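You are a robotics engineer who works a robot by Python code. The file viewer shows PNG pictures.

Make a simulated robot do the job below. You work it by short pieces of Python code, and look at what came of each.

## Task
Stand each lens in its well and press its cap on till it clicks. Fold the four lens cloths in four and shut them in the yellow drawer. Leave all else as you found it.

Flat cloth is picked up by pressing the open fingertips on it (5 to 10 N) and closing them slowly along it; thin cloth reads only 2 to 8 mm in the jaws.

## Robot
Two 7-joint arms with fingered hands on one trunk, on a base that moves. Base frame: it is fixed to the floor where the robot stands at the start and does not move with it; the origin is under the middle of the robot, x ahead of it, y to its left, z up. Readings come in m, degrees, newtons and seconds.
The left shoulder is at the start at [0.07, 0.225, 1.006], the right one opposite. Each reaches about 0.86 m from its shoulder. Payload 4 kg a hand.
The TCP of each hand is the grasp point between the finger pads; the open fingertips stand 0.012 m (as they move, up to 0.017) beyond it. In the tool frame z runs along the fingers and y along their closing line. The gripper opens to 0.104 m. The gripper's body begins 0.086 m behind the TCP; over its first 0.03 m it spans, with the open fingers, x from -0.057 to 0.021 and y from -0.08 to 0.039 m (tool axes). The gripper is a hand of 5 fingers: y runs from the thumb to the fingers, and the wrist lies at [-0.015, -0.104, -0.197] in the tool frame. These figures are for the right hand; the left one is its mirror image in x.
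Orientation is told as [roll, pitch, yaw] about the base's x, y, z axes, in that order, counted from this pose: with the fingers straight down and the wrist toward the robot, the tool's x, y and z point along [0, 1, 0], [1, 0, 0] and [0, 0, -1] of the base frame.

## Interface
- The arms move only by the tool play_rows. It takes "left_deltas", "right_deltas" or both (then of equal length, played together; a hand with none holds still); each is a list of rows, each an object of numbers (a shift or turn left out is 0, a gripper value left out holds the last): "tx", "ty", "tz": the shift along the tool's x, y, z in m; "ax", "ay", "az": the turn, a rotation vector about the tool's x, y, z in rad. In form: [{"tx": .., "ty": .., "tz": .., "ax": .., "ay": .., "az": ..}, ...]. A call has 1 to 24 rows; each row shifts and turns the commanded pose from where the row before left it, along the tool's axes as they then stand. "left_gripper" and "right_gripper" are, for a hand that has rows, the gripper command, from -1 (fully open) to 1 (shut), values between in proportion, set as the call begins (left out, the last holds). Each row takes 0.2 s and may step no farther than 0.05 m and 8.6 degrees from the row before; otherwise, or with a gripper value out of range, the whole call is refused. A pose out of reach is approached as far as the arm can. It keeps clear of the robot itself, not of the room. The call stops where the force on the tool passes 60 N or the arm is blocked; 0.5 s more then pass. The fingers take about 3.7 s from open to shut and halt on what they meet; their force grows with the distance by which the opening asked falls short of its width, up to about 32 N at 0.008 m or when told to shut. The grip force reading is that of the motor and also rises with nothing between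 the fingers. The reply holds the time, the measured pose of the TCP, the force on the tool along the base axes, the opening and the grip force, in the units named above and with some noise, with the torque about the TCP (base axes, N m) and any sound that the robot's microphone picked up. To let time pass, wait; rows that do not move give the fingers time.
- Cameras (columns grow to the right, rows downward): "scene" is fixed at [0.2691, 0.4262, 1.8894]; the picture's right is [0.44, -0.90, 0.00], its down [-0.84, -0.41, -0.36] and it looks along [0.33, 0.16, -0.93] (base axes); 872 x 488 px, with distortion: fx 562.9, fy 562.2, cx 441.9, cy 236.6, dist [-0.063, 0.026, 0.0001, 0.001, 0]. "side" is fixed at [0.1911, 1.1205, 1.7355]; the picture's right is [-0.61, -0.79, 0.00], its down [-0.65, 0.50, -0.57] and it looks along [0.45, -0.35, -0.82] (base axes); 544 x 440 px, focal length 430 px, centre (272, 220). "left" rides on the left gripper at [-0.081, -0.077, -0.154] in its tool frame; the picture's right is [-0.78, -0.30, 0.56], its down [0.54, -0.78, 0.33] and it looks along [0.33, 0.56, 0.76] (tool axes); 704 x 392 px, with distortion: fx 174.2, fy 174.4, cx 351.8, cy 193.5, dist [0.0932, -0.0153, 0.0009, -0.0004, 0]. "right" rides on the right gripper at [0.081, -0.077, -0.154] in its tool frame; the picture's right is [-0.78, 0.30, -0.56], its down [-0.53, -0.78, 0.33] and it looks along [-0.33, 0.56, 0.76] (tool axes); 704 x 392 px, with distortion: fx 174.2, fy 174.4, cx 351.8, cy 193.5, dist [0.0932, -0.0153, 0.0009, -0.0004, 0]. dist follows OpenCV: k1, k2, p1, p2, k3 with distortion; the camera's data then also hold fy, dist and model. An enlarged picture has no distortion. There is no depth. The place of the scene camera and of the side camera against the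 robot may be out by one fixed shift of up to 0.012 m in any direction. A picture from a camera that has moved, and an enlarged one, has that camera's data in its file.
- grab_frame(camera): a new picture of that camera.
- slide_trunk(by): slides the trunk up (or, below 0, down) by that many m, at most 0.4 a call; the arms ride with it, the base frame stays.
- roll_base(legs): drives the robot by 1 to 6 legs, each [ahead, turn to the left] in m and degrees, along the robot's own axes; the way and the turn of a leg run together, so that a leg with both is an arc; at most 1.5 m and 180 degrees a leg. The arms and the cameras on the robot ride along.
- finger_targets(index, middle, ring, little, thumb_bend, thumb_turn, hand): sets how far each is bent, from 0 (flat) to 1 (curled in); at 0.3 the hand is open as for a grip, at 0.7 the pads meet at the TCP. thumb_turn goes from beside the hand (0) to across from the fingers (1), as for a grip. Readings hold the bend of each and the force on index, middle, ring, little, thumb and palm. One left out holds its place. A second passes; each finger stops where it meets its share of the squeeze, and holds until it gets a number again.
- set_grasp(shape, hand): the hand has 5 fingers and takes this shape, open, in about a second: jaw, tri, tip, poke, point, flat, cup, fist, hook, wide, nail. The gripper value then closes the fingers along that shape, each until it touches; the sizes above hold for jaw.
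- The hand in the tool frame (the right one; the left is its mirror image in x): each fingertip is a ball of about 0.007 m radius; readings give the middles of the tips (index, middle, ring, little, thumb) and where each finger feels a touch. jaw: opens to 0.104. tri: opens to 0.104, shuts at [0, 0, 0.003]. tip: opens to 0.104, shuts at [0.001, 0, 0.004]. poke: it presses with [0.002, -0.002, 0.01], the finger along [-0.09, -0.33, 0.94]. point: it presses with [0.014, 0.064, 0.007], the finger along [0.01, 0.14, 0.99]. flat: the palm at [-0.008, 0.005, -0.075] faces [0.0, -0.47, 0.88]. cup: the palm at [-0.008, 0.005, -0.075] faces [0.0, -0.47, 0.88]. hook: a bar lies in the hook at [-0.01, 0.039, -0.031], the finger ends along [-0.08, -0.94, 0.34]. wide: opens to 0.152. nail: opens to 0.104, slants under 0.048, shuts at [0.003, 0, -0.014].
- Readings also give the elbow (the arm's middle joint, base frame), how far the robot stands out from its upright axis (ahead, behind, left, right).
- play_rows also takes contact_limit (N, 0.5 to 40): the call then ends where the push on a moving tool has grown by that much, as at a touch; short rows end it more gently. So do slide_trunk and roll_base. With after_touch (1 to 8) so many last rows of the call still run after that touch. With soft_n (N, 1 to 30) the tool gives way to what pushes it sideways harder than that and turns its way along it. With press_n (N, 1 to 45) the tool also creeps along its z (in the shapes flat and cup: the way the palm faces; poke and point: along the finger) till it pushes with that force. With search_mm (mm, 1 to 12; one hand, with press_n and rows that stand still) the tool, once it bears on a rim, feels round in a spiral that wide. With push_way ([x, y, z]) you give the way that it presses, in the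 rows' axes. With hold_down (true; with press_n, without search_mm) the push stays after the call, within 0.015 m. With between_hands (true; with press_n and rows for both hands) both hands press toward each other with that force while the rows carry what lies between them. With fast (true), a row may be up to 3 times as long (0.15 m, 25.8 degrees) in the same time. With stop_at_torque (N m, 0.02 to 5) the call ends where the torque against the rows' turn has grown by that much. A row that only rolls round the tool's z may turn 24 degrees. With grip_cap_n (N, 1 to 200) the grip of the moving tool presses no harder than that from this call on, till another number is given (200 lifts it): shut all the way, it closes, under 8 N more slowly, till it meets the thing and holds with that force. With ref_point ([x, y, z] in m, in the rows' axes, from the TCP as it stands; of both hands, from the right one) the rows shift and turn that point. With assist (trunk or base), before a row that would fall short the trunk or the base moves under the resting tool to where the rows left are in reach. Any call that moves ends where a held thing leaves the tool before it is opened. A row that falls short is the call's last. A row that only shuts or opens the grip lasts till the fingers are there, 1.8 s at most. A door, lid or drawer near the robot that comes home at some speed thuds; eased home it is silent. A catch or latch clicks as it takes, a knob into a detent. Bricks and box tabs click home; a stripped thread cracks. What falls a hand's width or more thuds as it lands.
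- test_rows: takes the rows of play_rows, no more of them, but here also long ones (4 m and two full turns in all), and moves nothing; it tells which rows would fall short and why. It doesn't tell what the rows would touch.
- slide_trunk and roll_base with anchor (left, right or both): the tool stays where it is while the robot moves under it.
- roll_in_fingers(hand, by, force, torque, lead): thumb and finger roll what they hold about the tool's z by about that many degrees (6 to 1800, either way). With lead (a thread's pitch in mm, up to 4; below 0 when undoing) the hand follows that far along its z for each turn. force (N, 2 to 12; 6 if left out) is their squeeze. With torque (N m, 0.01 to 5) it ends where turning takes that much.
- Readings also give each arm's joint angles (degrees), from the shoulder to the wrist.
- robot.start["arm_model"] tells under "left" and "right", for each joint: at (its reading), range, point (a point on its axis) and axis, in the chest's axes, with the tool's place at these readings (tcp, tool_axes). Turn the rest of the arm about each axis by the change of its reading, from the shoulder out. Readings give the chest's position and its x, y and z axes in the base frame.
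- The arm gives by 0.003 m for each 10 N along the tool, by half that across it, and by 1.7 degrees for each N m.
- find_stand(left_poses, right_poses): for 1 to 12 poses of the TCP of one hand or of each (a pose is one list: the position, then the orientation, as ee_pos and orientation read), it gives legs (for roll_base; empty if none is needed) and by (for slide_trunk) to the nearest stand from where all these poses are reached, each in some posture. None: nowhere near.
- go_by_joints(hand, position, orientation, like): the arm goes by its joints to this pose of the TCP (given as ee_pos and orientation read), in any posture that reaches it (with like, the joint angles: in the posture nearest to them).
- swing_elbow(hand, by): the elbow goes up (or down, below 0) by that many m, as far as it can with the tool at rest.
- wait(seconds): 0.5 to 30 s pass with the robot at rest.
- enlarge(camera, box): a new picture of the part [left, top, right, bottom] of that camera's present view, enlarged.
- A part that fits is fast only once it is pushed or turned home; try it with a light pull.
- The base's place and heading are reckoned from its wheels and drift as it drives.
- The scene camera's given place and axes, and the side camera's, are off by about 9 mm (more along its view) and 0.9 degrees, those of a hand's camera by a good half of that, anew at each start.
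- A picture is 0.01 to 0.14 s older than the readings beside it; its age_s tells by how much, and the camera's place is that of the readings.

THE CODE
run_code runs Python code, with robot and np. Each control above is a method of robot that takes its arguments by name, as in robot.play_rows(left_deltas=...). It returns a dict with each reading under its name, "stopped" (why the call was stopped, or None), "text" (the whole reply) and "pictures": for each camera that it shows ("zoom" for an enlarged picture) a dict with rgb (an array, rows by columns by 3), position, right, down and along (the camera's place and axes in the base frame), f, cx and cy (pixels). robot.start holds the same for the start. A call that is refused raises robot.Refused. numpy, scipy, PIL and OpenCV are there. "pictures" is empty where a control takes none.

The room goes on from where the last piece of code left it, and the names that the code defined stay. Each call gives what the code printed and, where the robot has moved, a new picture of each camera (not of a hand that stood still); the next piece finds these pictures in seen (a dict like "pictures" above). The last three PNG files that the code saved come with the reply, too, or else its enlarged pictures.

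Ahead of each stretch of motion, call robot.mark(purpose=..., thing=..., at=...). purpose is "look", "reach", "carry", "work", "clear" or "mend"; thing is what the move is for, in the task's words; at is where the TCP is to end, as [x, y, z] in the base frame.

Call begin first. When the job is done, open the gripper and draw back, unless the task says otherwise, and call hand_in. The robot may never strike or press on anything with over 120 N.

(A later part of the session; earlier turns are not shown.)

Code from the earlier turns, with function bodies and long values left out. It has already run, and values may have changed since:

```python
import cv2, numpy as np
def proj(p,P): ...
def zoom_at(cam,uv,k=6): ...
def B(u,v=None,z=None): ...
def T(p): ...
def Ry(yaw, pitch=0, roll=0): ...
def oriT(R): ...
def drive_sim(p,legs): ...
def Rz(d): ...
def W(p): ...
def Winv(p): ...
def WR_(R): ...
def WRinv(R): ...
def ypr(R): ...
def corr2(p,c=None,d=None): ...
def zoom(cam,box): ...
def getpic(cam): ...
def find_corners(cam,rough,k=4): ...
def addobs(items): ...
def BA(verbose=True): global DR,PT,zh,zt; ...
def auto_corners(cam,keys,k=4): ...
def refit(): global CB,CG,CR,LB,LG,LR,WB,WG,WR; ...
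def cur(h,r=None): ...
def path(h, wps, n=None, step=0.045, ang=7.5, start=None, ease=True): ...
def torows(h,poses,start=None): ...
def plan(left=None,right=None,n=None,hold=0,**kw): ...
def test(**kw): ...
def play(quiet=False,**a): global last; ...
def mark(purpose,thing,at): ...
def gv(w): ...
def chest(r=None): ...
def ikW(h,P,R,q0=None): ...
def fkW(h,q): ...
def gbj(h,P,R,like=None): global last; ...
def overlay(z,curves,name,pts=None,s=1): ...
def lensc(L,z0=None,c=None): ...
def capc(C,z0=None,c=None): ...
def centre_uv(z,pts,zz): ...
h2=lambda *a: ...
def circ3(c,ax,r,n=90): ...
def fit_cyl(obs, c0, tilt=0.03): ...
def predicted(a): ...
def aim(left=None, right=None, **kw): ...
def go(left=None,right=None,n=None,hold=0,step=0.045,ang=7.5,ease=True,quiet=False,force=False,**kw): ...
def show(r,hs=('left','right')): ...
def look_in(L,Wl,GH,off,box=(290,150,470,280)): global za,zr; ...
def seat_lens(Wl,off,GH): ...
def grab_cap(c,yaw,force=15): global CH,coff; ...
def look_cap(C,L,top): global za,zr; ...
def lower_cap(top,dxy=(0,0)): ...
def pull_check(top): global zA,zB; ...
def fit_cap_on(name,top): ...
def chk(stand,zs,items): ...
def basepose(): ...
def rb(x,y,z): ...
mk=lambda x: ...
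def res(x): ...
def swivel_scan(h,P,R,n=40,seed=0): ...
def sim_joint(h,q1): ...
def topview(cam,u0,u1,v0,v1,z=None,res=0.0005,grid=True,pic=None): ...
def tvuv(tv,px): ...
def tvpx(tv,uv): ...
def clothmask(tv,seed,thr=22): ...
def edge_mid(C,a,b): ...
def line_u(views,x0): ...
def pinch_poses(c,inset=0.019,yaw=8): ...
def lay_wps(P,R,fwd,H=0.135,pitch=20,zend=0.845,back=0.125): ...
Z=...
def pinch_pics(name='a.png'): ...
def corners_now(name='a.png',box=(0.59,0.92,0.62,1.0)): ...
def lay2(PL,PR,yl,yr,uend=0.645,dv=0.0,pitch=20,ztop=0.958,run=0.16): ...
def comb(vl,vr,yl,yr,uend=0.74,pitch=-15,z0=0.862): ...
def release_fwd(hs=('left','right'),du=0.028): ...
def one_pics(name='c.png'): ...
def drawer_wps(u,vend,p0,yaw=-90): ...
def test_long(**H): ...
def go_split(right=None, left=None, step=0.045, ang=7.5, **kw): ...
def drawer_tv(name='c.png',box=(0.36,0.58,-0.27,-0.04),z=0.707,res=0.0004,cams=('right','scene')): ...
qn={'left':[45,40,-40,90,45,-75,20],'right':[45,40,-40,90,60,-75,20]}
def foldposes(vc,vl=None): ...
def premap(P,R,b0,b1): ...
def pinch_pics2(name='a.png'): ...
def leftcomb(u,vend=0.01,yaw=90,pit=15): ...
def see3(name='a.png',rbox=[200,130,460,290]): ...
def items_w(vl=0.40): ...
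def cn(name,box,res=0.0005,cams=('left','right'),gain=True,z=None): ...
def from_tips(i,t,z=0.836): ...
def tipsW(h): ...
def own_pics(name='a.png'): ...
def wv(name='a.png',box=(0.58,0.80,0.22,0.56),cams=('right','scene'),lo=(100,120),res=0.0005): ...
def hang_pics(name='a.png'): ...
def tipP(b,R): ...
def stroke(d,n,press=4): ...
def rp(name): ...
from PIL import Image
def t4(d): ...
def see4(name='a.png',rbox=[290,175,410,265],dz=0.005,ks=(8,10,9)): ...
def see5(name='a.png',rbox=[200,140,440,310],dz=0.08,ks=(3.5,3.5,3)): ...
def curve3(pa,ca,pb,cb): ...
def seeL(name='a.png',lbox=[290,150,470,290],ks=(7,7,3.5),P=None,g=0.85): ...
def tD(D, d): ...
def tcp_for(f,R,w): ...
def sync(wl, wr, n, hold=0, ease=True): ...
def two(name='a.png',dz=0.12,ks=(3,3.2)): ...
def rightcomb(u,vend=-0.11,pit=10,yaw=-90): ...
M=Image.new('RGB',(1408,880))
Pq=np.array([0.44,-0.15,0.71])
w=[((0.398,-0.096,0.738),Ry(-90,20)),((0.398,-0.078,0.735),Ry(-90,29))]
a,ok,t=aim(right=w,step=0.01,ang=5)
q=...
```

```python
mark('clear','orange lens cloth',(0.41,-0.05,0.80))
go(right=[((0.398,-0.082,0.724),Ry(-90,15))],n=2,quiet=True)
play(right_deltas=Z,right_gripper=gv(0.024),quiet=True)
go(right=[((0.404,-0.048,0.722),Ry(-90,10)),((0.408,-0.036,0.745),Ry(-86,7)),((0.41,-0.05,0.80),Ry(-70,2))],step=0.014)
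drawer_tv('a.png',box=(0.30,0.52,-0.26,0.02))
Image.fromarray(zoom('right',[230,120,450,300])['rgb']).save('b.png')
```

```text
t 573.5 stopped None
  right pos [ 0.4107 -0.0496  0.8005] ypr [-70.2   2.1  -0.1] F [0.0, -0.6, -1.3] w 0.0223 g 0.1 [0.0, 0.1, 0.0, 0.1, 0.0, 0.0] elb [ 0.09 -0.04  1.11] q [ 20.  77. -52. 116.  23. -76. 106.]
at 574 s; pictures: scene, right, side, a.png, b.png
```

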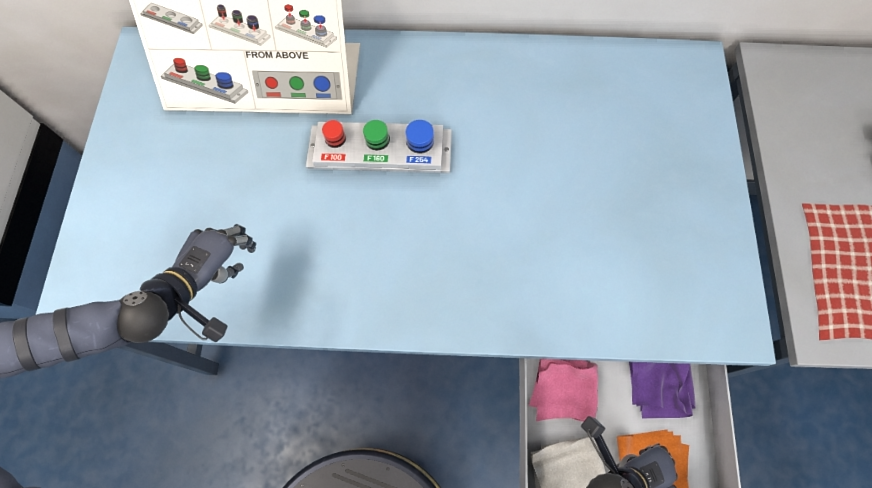

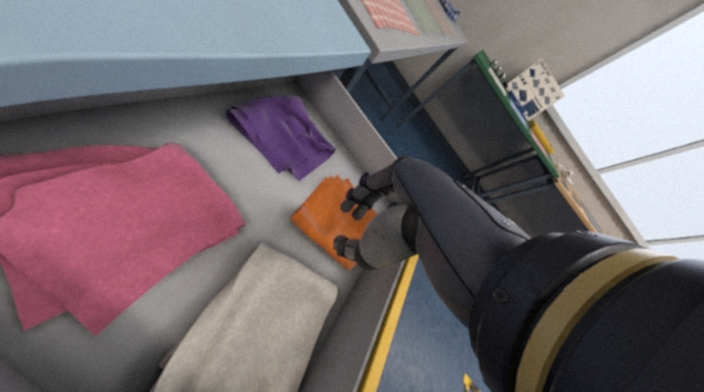

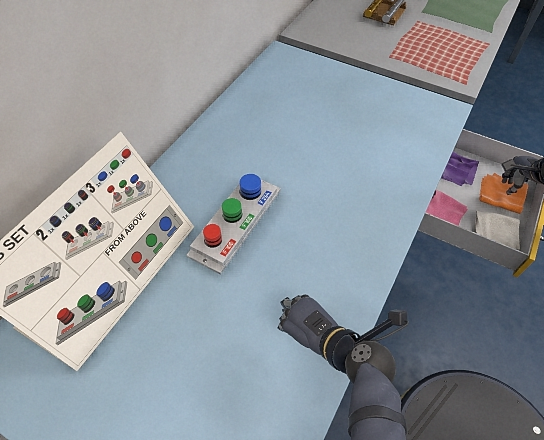

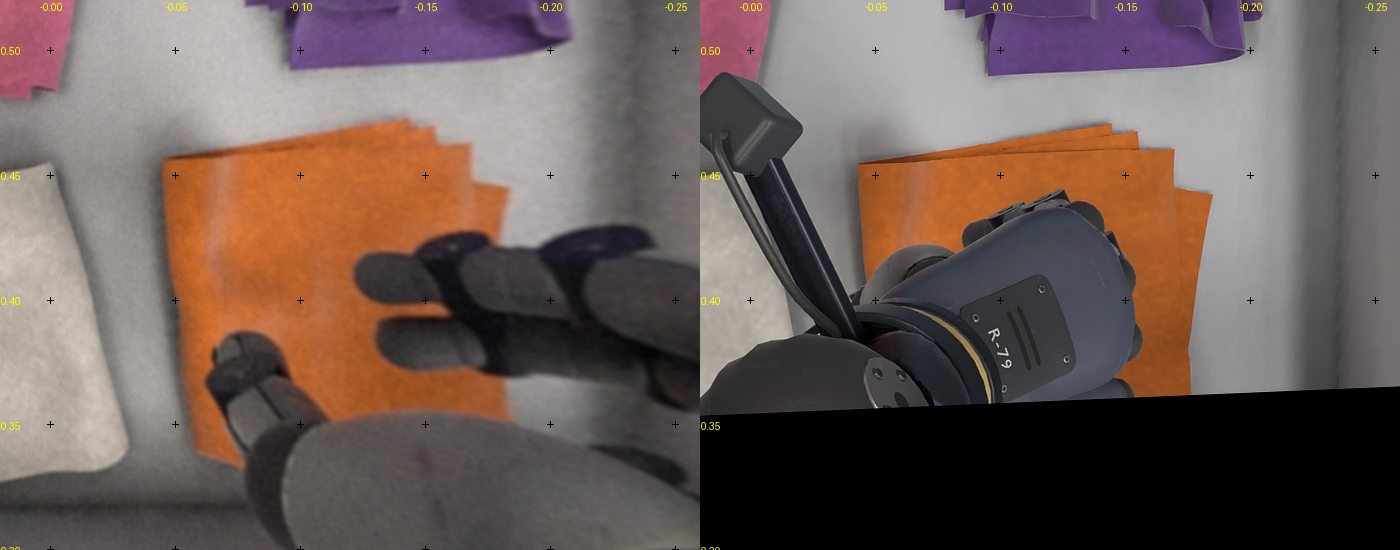

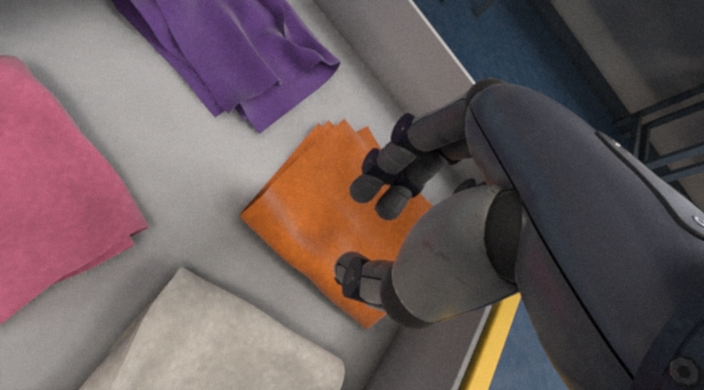

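```python
idx=np.array([0.4672,-0.1435]); thb=np.array([0.4375,-0.1795])
P,yaw,op=from_tips(idx,thb,z=0.714); print(P,yaw,op)
for roll in (0,10,-10,20,-20):
    R=Ry(yaw,0,roll); q,e,a_,el=ikW('right',P,R,qn['right']); print(roll,q.round(),round(e,3),round(a_,1),el.round(2),'wrist',(P+R@[-0.015,-0.104,-0.197]).round(3),'cam',(P+R@[0.081,-0.077,-0.154]).round(3))
R=Ry(yaw-180,0,0); q,e,a_,el=ikW('right',P,R); print('rev',q.round(),round(e,3),round(a_,1),el.round(2))
```

```text
[ 0.4524 -0.1615  0.714 ] 50.47736872882888 0.03217001178487103
0 [  48.   44.  -24.   12.   86.  -82. -118.] 0.006 0.9 [0.26 0.01 1.04] wrist [ 0.398 -0.251  0.911] cam [ 0.341 -0.169  0.868]
10 [  54.   42.  -30.    5.   84.  -89. -114.] 0.036 1.6 [0.29 0.01 1.06] wrist [ 0.424 -0.273  0.905] cam [ 0.362 -0.187  0.88 ]
-10 [  31.   49.  -18.   35.   95.  -74. -114.] 0.0 0.0 [0.19 0.   1.01] wrist [ 0.371 -0.229  0.911] cam [ 0.321 -0.153  0.852]
20 [  56.   41.  -33.    5.   82.  -96. -108.] 0.062 3.4 [0.29 0.01 1.06] wrist [ 0.449 -0.294  0.894] cam [ 0.385 -0.206  0.886]
-20 [  17.   51.   -8.   49.   96.  -65. -116.] 0.0 0.0 [0.14 0.01 1.  ] wrist [ 0.345 -0.208  0.904] cam [ 0.304 -0.139  0.831]
rev [ 37.  45. -45.  58.  26. -92. 120.] 0.0 0.0 [0.22 0.01 1.01]
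at 574 s; pictures: none, as the robot has not moved
```

```python
idx=np.array([0.438,-0.179]); thb=np.array([0.4655,-0.142])
P,yaw,op=from_tips(idx,thb,z=0.728); print(P,yaw,op)
RM=Ry(yaw,0,0)
mark('mend','orange lens cloth',np.r_[P[:2],0.713])
last=robot.set_grasp(shape='tip',hand='right')
go(right=[((0.435,-0.12,0.785),Ry(-108,0)),((P[0],P[1],0.755),RM),(P,RM)],right_gripper=gv(op),step=0.02,hold=1)
print(tipsW('right').round(4))
drawer_tv('a.png',box=(0.40,0.51,-0.22,-0.10),z=0.704,res=0.00025)
Image.fromarray(zoom('right',[285,170,405,275])['rgb']).save('b.png')
```

```text
[ 0.4517 -0.1605  0.728 ] -126.62132749378446 0.03160043383743803
t 577.3 stopped None
  right pos [ 0.4523 -0.1606  0.7271] ypr [-126.5   -0.3   -0.3] F [1.1, -0.7, -0.4] w 0.0304 g 0.2 [0.0, 0.1, 0.1, 0.0, 0.0, 0.0] elb [0.21 0.01 1.02] q [ 37.  48. -46.  63.  28. -92. 119.]
[[ 0.4392 -0.1787  0.7234]
 [ 0.4475 -0.1518  0.7744]
 [ 0.4363 -0.1403  0.7817]
 [ 0.4286 -0.1333  0.7881]
 [ 0.4666 -0.141   0.724 ]]
at 577 s; pictures: scene, right, side, a.png, b.png
```

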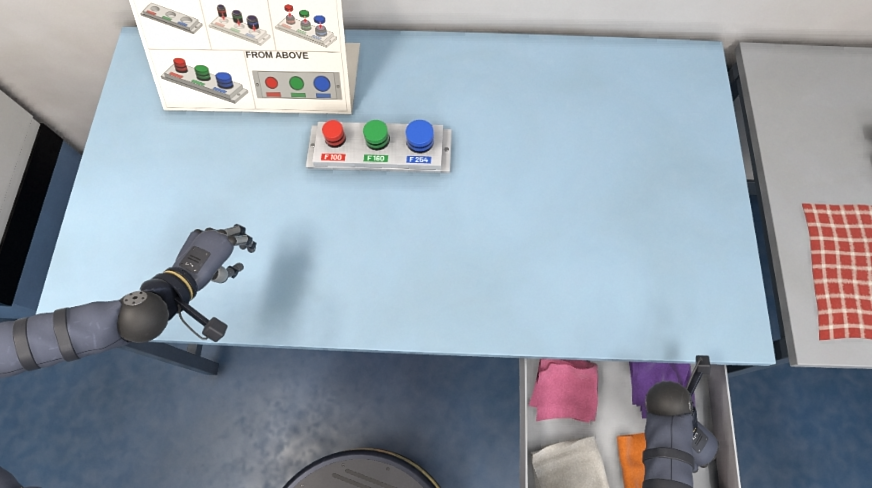

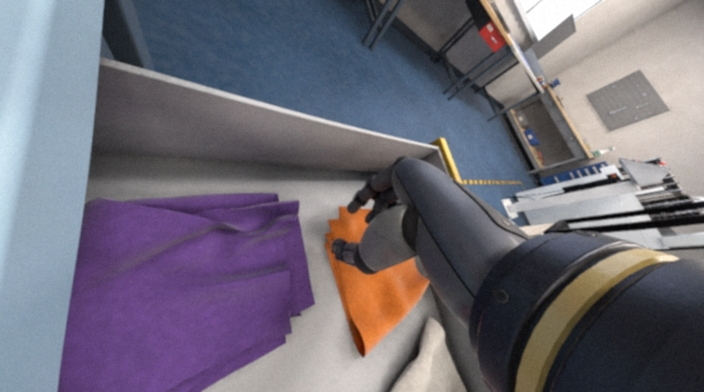

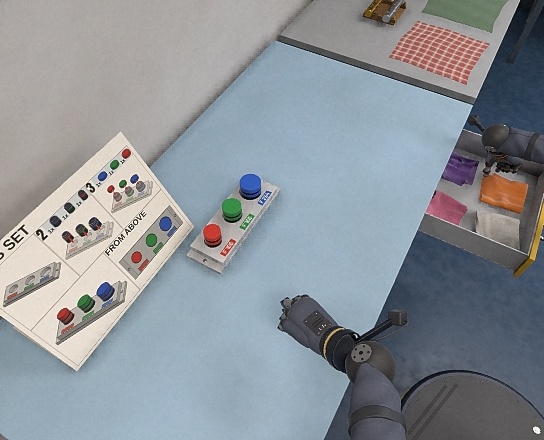

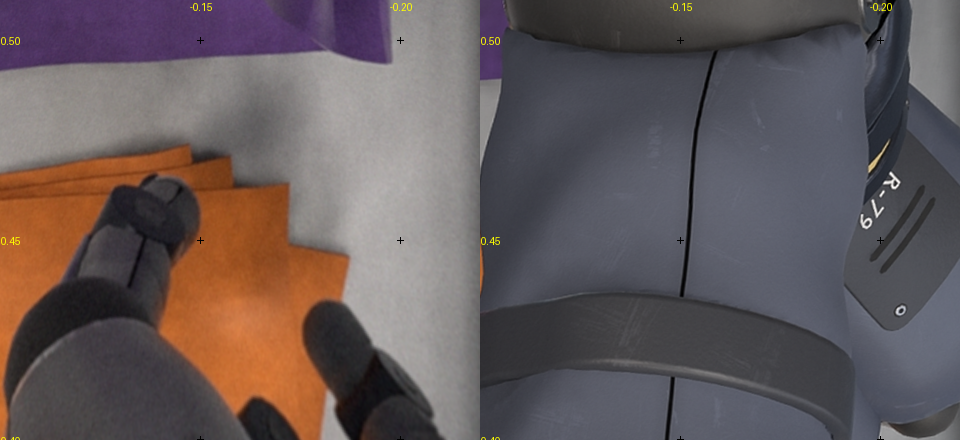

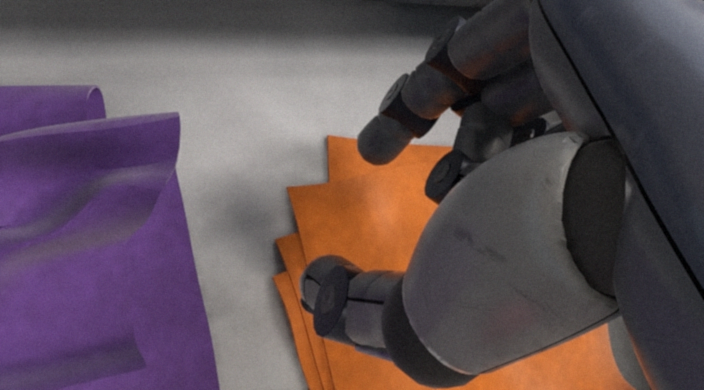

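```python
go(right=[((0.4533,-0.1625,0.7135),RM)],step=0.008,quiet=True)
play(right_deltas=Z*5,press_n=5)
rp('b.png')
play(right_deltas=Z*5,right_gripper=gv(0.004),grip_cap_n=10,press_n=5)
print(tipsW('right').round(4))
Image.fromarray(zoom('right',[285,170,405,275])['rgb']).save('c.png')
```

```text
t 579.5 stopped None
  right pos [ 0.4541 -0.1627  0.7124] ypr [-126.5    0.1    0.2] F [0.7, 1.1, 5.1] w 0.0316 g 0.1 [1.1, 0.0, 0.0, 0.1, 0.0, 0.1] elb [0.22 0.01 1.01] q [ 37.  46. -47.  59.  27. -90. 119.]
t 582.2 stopped None
  right pos [ 0.4541 -0.1622  0.7113] ypr [-126.5    0.1    0.1] F [-0.1, 0.4, 5.4] w 0.0065 g 10.3 [1.2, 0.1, 0.0, 0.0, 0.2, 0.1] elb [0.22 0.01 1.01] q [ 37.  46. -47.  59.  27. -90. 119.]
[[ 0.4531 -0.1676  0.7084]
 [ 0.4487 -0.1549  0.7691]
 [ 0.4375 -0.1428  0.7752]
 [ 0.428  -0.1357  0.7803]
 [ 0.4599 -0.1551  0.7095]]
at 582 s; pictures: scene, right, side, b.png, c.png
```

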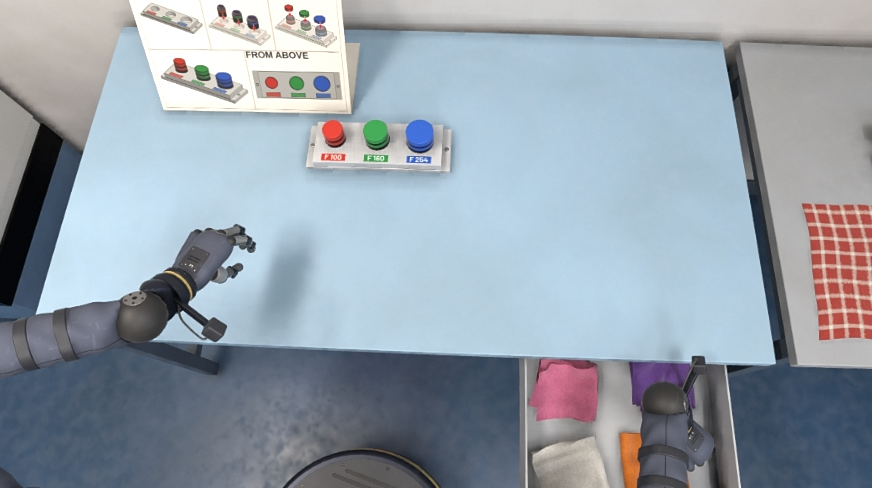

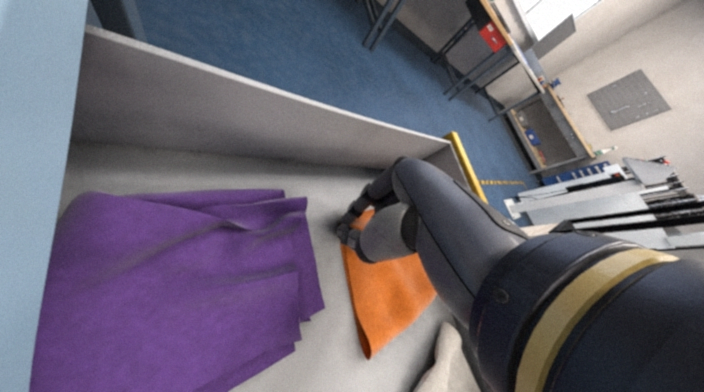

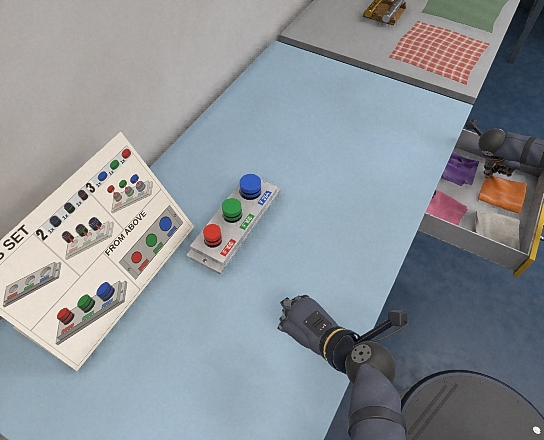

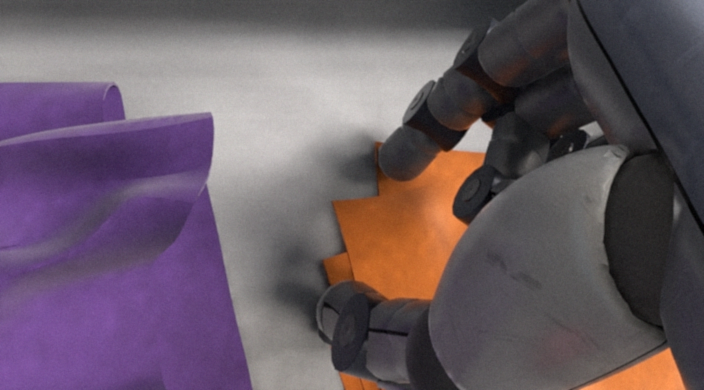

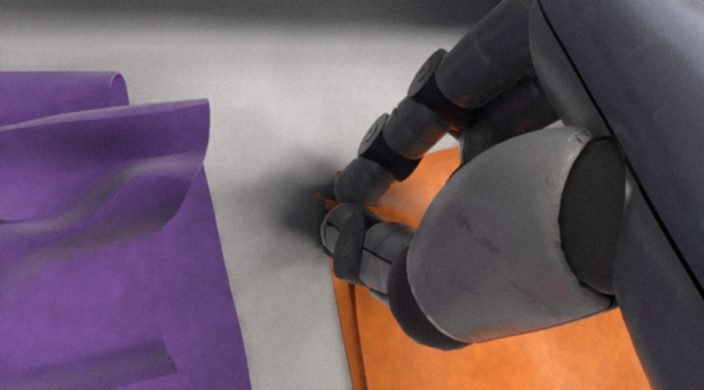

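```python
p,R=cur('right')
mark('clear','orange lens cloth',(0.43,-0.13,0.80))
go(right=[((p[0],p[1],0.7185),RM)],n=1,quiet=True)
play(right_deltas=Z,right_gripper=gv(0.018),quiet=True)
go(right=[((p[0],p[1],0.75),RM),((0.425,-0.125,0.80),Ry(-105,0))],step=0.02)
drawer_tv('a.png',box=(0.30,0.52,-0.26,0.02),z=0.705)
Image.fromarray(zoom('right',[240,150,440,310])['rgb']).save('b.png')
```

```text
t 585.9 stopped None
  right pos [ 0.4256 -0.1252  0.8003] ypr [-104.8    0.1    0.2] F [1.0, -0.1, 0.0] w 0.0186 g 0.1 [0.0, 0.1, 0.1, 0.0, 0.0, 0.0] elb [ 0.13 -0.03  1.06] q [ 27.  65. -43.  95.  32. -93. 113.]
at 586 s; pictures: scene, right, side, a.png, b.png
```

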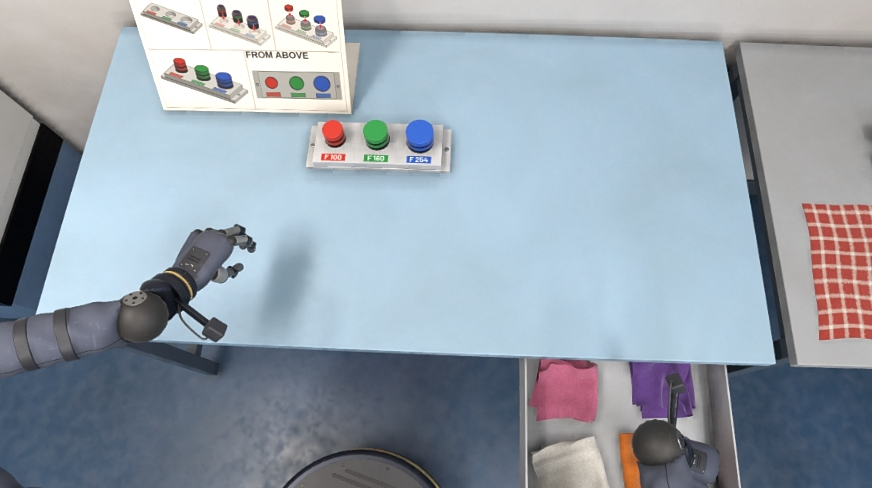

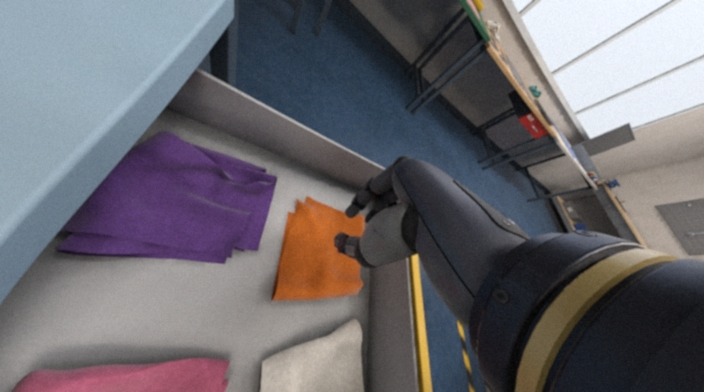

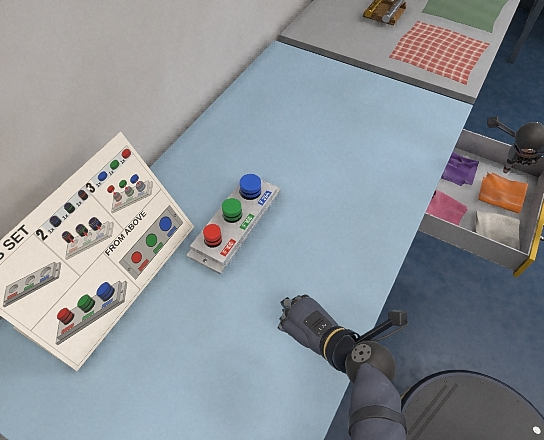

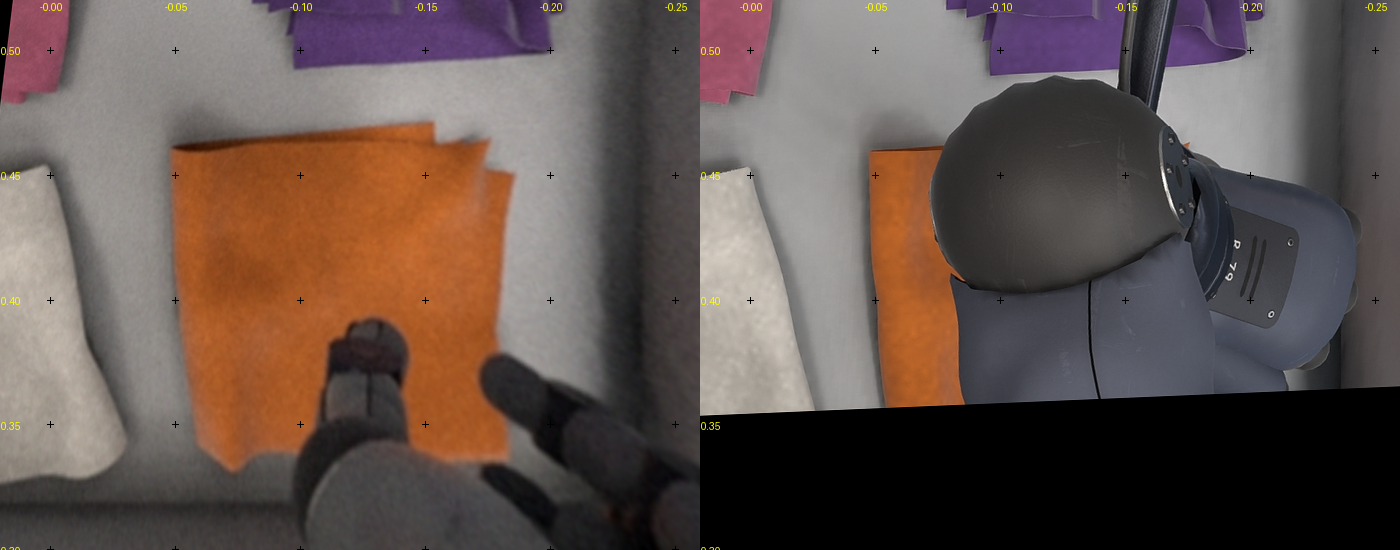

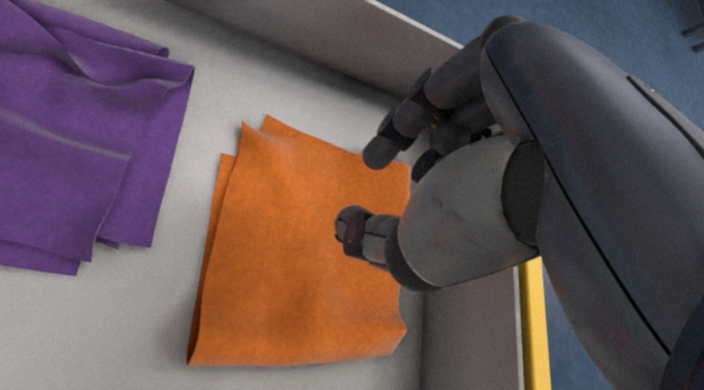

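```python
T_=[topview('scene',0.40,0.62,-0.06,0.16,z=0.706,res=0.00035),topview('right',0.46,0.68,-0.24,-0.02,z=0.706,res=0.00035)]
M=Image.new('RGB',(T_[0]['im'].width*2,T_[0]['im'].height))
for i,t in enumerate(T_): M.paste(t['im'],(i*t['im'].width,0))
M.point(lambda x:min(255,int(255*(x/255)**0.8))).save('a.png')
Image.fromarray(zoom('right',[255,175,345,245])['rgb']).save('b.png')
uv=proj(corr2(getpic('side')),B(np.array([0.45,-0.04,0.71]))); Image.fromarray(zoom_at('side',uv,3.5)['rgb']).resize((1088,880)).save('c.png')
```

```text
at 586 s; pictures: a.png, b.png, c.png
```

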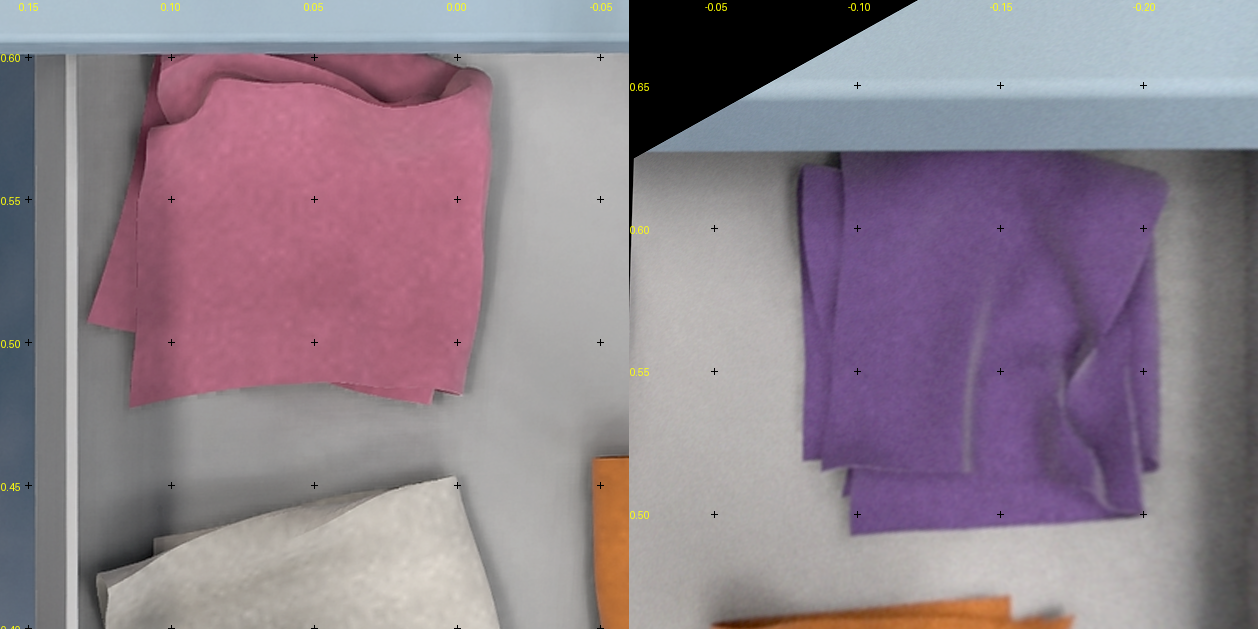

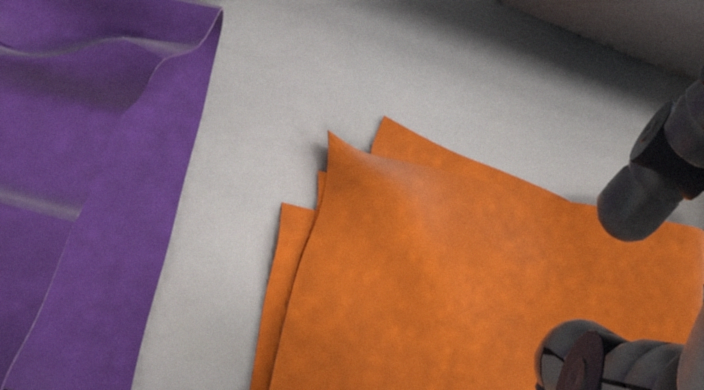

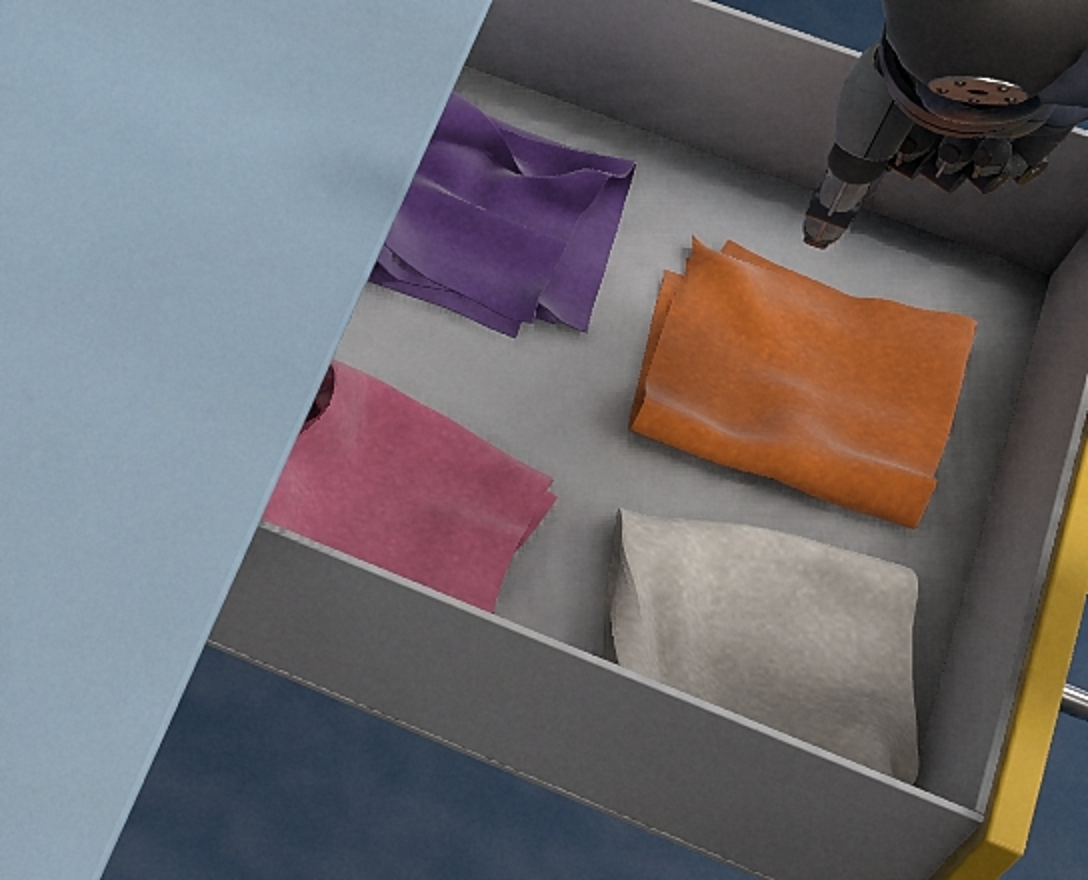

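```python
idx=np.array([0.4405,-0.1795]); thb=np.array([0.4665,-0.133])
P,yaw,op=from_tips(idx,thb,z=0.7135); print(P,yaw,op)
RM=Ry(yaw,0,0)
mark('mend','orange lens cloth',P)
go(right=[((P[0]-0.003,P[1]+0.003,0.755),RM),((P[0],P[1],0.722),RM)],right_gripper=gv(op+0.001),step=0.02,hold=1)
print(tipsW('right').round(4))
drawer_tv('a.png',box=(0.40,0.51,-0.22,-0.10),z=0.704,res=0.00025,cams=('right',))
```

```text
[ 0.4535 -0.1562  0.7135] -119.21129225772816 0.03877522876534647
t 587.4 stopped None
  right pos [ 0.4541 -0.1565  0.722 ] ypr [-119.3   -0.1   -0.4] F [1.1, 1.0, 0.7] w 0.0394 g 0.0 [0.0, 0.0, 0.0, 0.0, 0.1, 0.0] elb [0.2  0.   1.01] q [ 34.  49. -46.  66.  27. -89. 115.]
[[ 0.4412 -0.1797  0.7181]
 [ 0.4482 -0.1485  0.7692]
 [ 0.4358 -0.1385  0.7768]
 [ 0.426  -0.1315  0.7843]
 [ 0.4679 -0.1324  0.7195]]
at 587 s; pictures: scene, right, side, a.png
```

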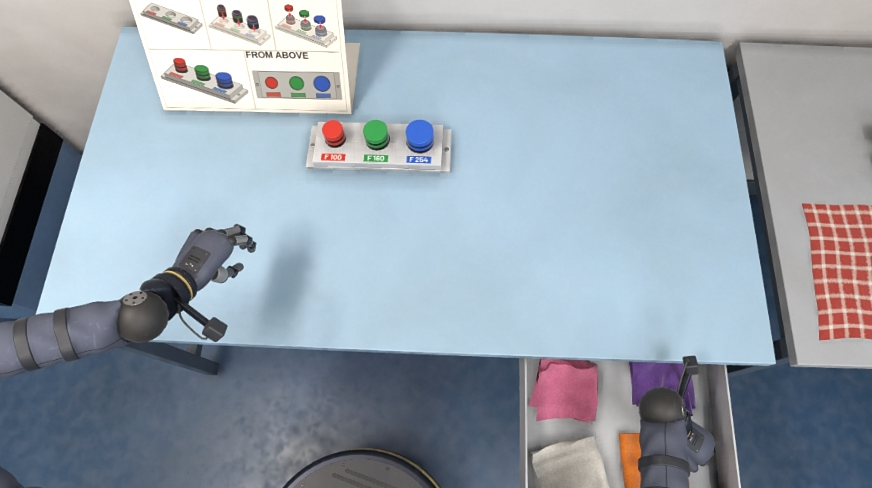

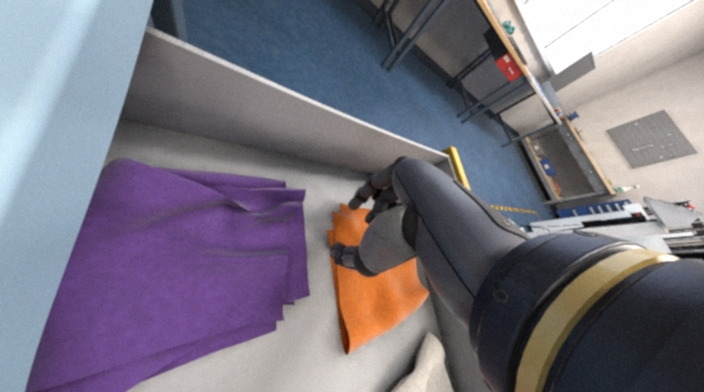

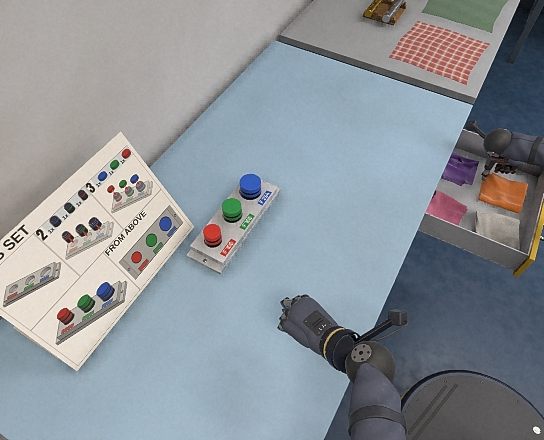

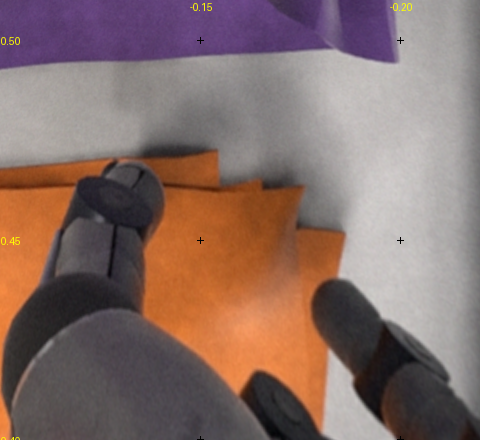

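```python
go(right=[((0.4535,-0.1565,0.7135),RM)],step=0.008,quiet=True)
play(right_deltas=Z*4,press_n=5)
play(right_deltas=Z*7,right_gripper=gv(0.003),grip_cap_n=10,press_n=5)
print(tipsW('right').round(4))
Image.fromarray(zoom('right',[285,170,405,275])['rgb']).save('c.png')
p,R=cur('right')
mark('clear','orange lens cloth',(0.41,-0.12,0.81))
go(right=[((p[0],p[1],0.721),RM)],n=1,quiet=True)
play(right_deltas=Z,right_gripper=gv(0.016),quiet=True)
go(right=[((p[0],p[1],0.75),RM),((0.41,-0.12,0.81),Ry(-95,0))],step=0.02)
drawer_tv('a.png',box=(0.30,0.52,-0.26,0.02),z=0.705,cams=('right',))
Image.fromarray(zoom('right',[240,150,440,310])['rgb']).save('b.png')
```

```text
t 589.0 stopped None
  right pos [ 0.4539 -0.157   0.7122] ypr [-119.3   -0.     0.5] F [1.8, 0.2, 5.3] w 0.0403 g 0.0 [0.0, 0.0, 0.0, 0.0, 0.6, 0.0] elb [0.2  0.01 1.01] q [ 34.  48. -46.  65.  26. -87. 116.]
t 592.2 stopped None
  right pos [ 0.4532 -0.157   0.7118] ypr [-119.3    0.2    0.5] F [1.0, -0.4, 4.3] w 0.0059 g 10.0 [0.0, 0.0, 0.0, 0.0, 0.0, 0.0] elb [0.2  0.01 1.01] q [ 34.  48. -46.  65.  26. -88. 116.]
[[ 0.4526 -0.1648  0.7078]
 [ 0.4468 -0.149   0.7704]
 [ 0.4338 -0.1399  0.7764]
 [ 0.4233 -0.1332  0.7809]
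 [ 0.4577 -0.1496  0.71  ]]
t 596.0 stopped None
  right pos [ 0.4105 -0.1197  0.8095] ypr [-94.8   0.1  -0.1] F [-0.5, -1.1, -1.8] w 0.0161 g 0.2 [0.0, 0.0, 0.1, 0.1, 0.0, 0.0] elb [ 0.11 -0.04  1.09] q [ 22.  72. -42. 102.  33. -86. 109.]
at 596 s; pictures: scene, right, side, c.png, a.png, b.png
```

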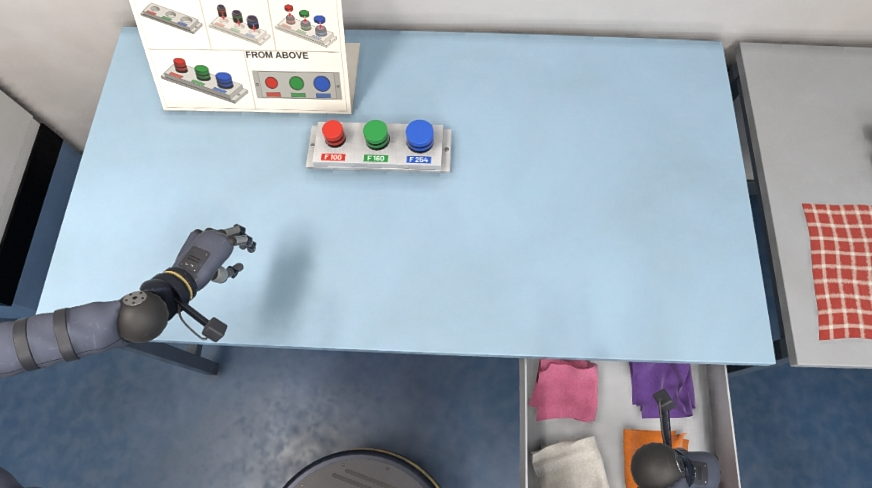

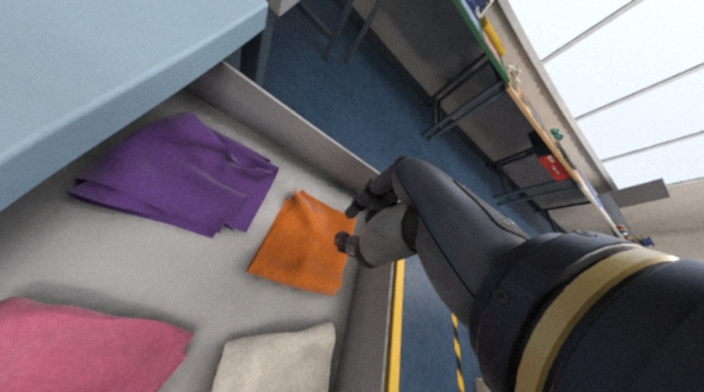

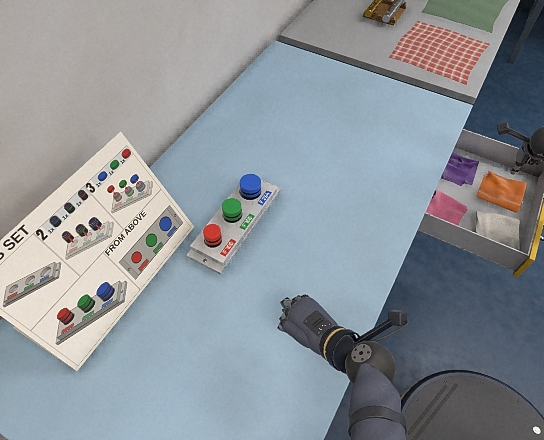

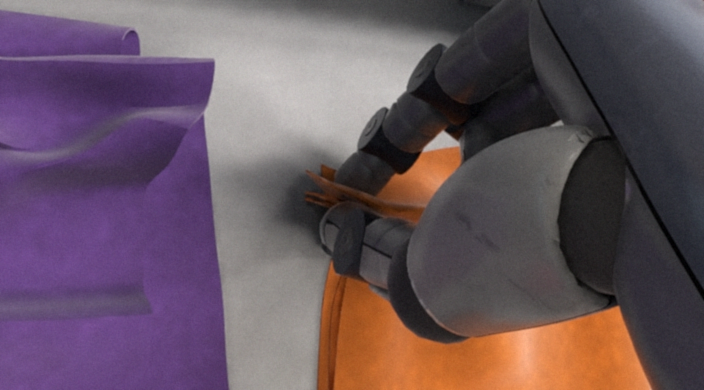

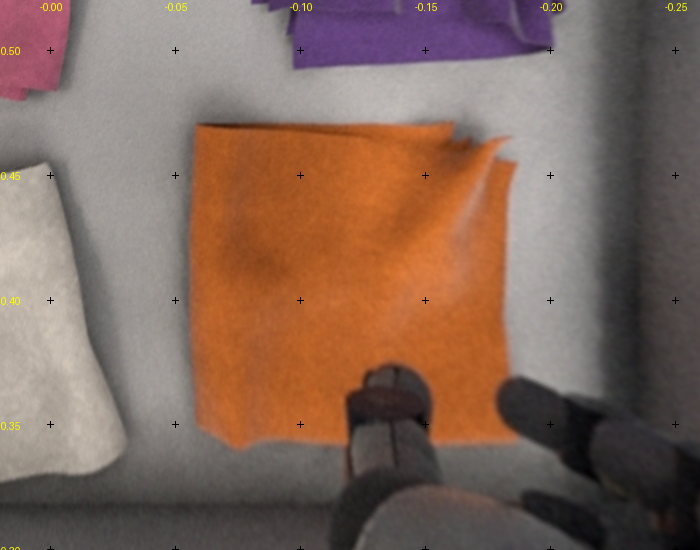

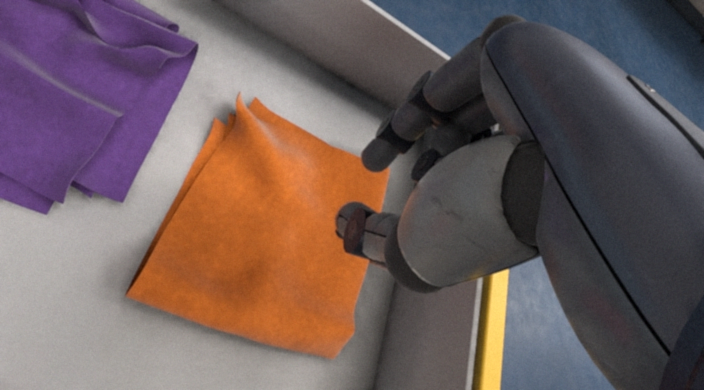

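```python
for pit in (45,55):
    RH=Ry(0,pit); zt=RH[:,2]; H0=np.array([0.256,-0.04,0.726]); H1=H0+[0.308,0,0]
    w=[((0.33,-0.10,0.86),Ry(-58,12)),((0.23,-0.06,0.85),Ry(-22,32)),(H0-0.06*zt+[0,0,0.02],Ry(-4,pit-4)),(H0-0.035*zt,RH),(H0,RH),((H0+H1)/2,RH),(H1,RH),(H1-0.06*zt,RH)]
    print(pit,test_long(right=w)); q=None
    for P,R_ in w:
        q,e,a_,el=ikW('right',P,R_,q); print('   ',np.round(P,3),q.round(),round(e,3),round(a_,1),el.round(2))
```

```text
45 every row is in reach
    [ 0.33 -0.1   0.86] [ 22. 104. -69. 127.   5. -53. 121.] 0.0 0.0 [ 0.03 -0.03  1.25]
    [ 0.23 -0.06  0.85] [  7. 107. -98. 116. -83. -70. 169.] 0.001 1.2 [ 0.03 -0.03  1.27]
    [ 0.214 -0.04   0.788] [ -11.   91.  -86.   93. -102.  -84.  169.] 0.005 7.6 [ 0.04 -0.04  1.18]
    [ 0.231 -0.04   0.751] [  -2.   82.  -91.   81. -107.  -86.  169.] 0.007 11.1 [ 0.04 -0.04  1.13]
    [ 0.256 -0.04   0.726] [   6.   77.  -97.   77. -105.  -83.  169.] 0.008 11.7 [ 0.05 -0.03  1.1 ]
    [ 0.41  -0.04   0.726] [  30.   72. -102.   78. -102.  -64.  169.] 0.007 10.6 [ 0.1  -0.04  1.09]
    [ 0.564 -0.04   0.726] [  48.   58. -109.   66.  -96.  -51.  169.] 0.009 13.8 [ 0.19 -0.02  1.06]
    [ 0.522 -0.04   0.768] [  45.   70. -103.   80.  -98.  -48.  169.] 0.006 9.4 [ 0.14 -0.04  1.1 ]
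55 every row is in reach
    [ 0.33 -0.1   0.86] [ 22. 104. -69. 127.   5. -53. 121.] 0.0 0.0 [ 0.03 -0.03  1.25]
    [ 0.23 -0.06  0.85] [  7. 107. -98. 116. -83. -70. 169.] 0.001 1.2 [ 0.03 -0.03  1.27]
    [ 0.207 -0.04   0.78 ] [ -10.   82.  -88.   83. -103.  -96.  169.] 0.006 9.1 [ 0.04 -0.03  1.13]
    [ 0.227 -0.04   0.746] [  -0.   74.  -96.   70. -105.  -99.  169.] 0.009 13.4 [ 0.05 -0.02  1.08]
    [ 0.256 -0.04   0.726] [   6.   70.  -99.   66. -103.  -96.  169.] 0.009 14.1 [ 0.06 -0.02  1.06]
    [ 0.41  -0.04   0.726] [  27.   66. -104.   69. -101.  -78.  169.] 0.008 12.8 [ 0.12 -0.03  1.06]
    [ 0.564 -0.04   0.726] [  43.   52. -109.   56.  -96.  -65.  169.] 0.011 17.0 [ 0.2  -0.01  1.03]
    [ 0.515 -0.04   0.76 ] [  41.   64. -105.   71.  -99.  -65.  169.] 0.008 11.9 [ 0.15 -0.03  1.07]
at 596 s; pictures: scene, side
```

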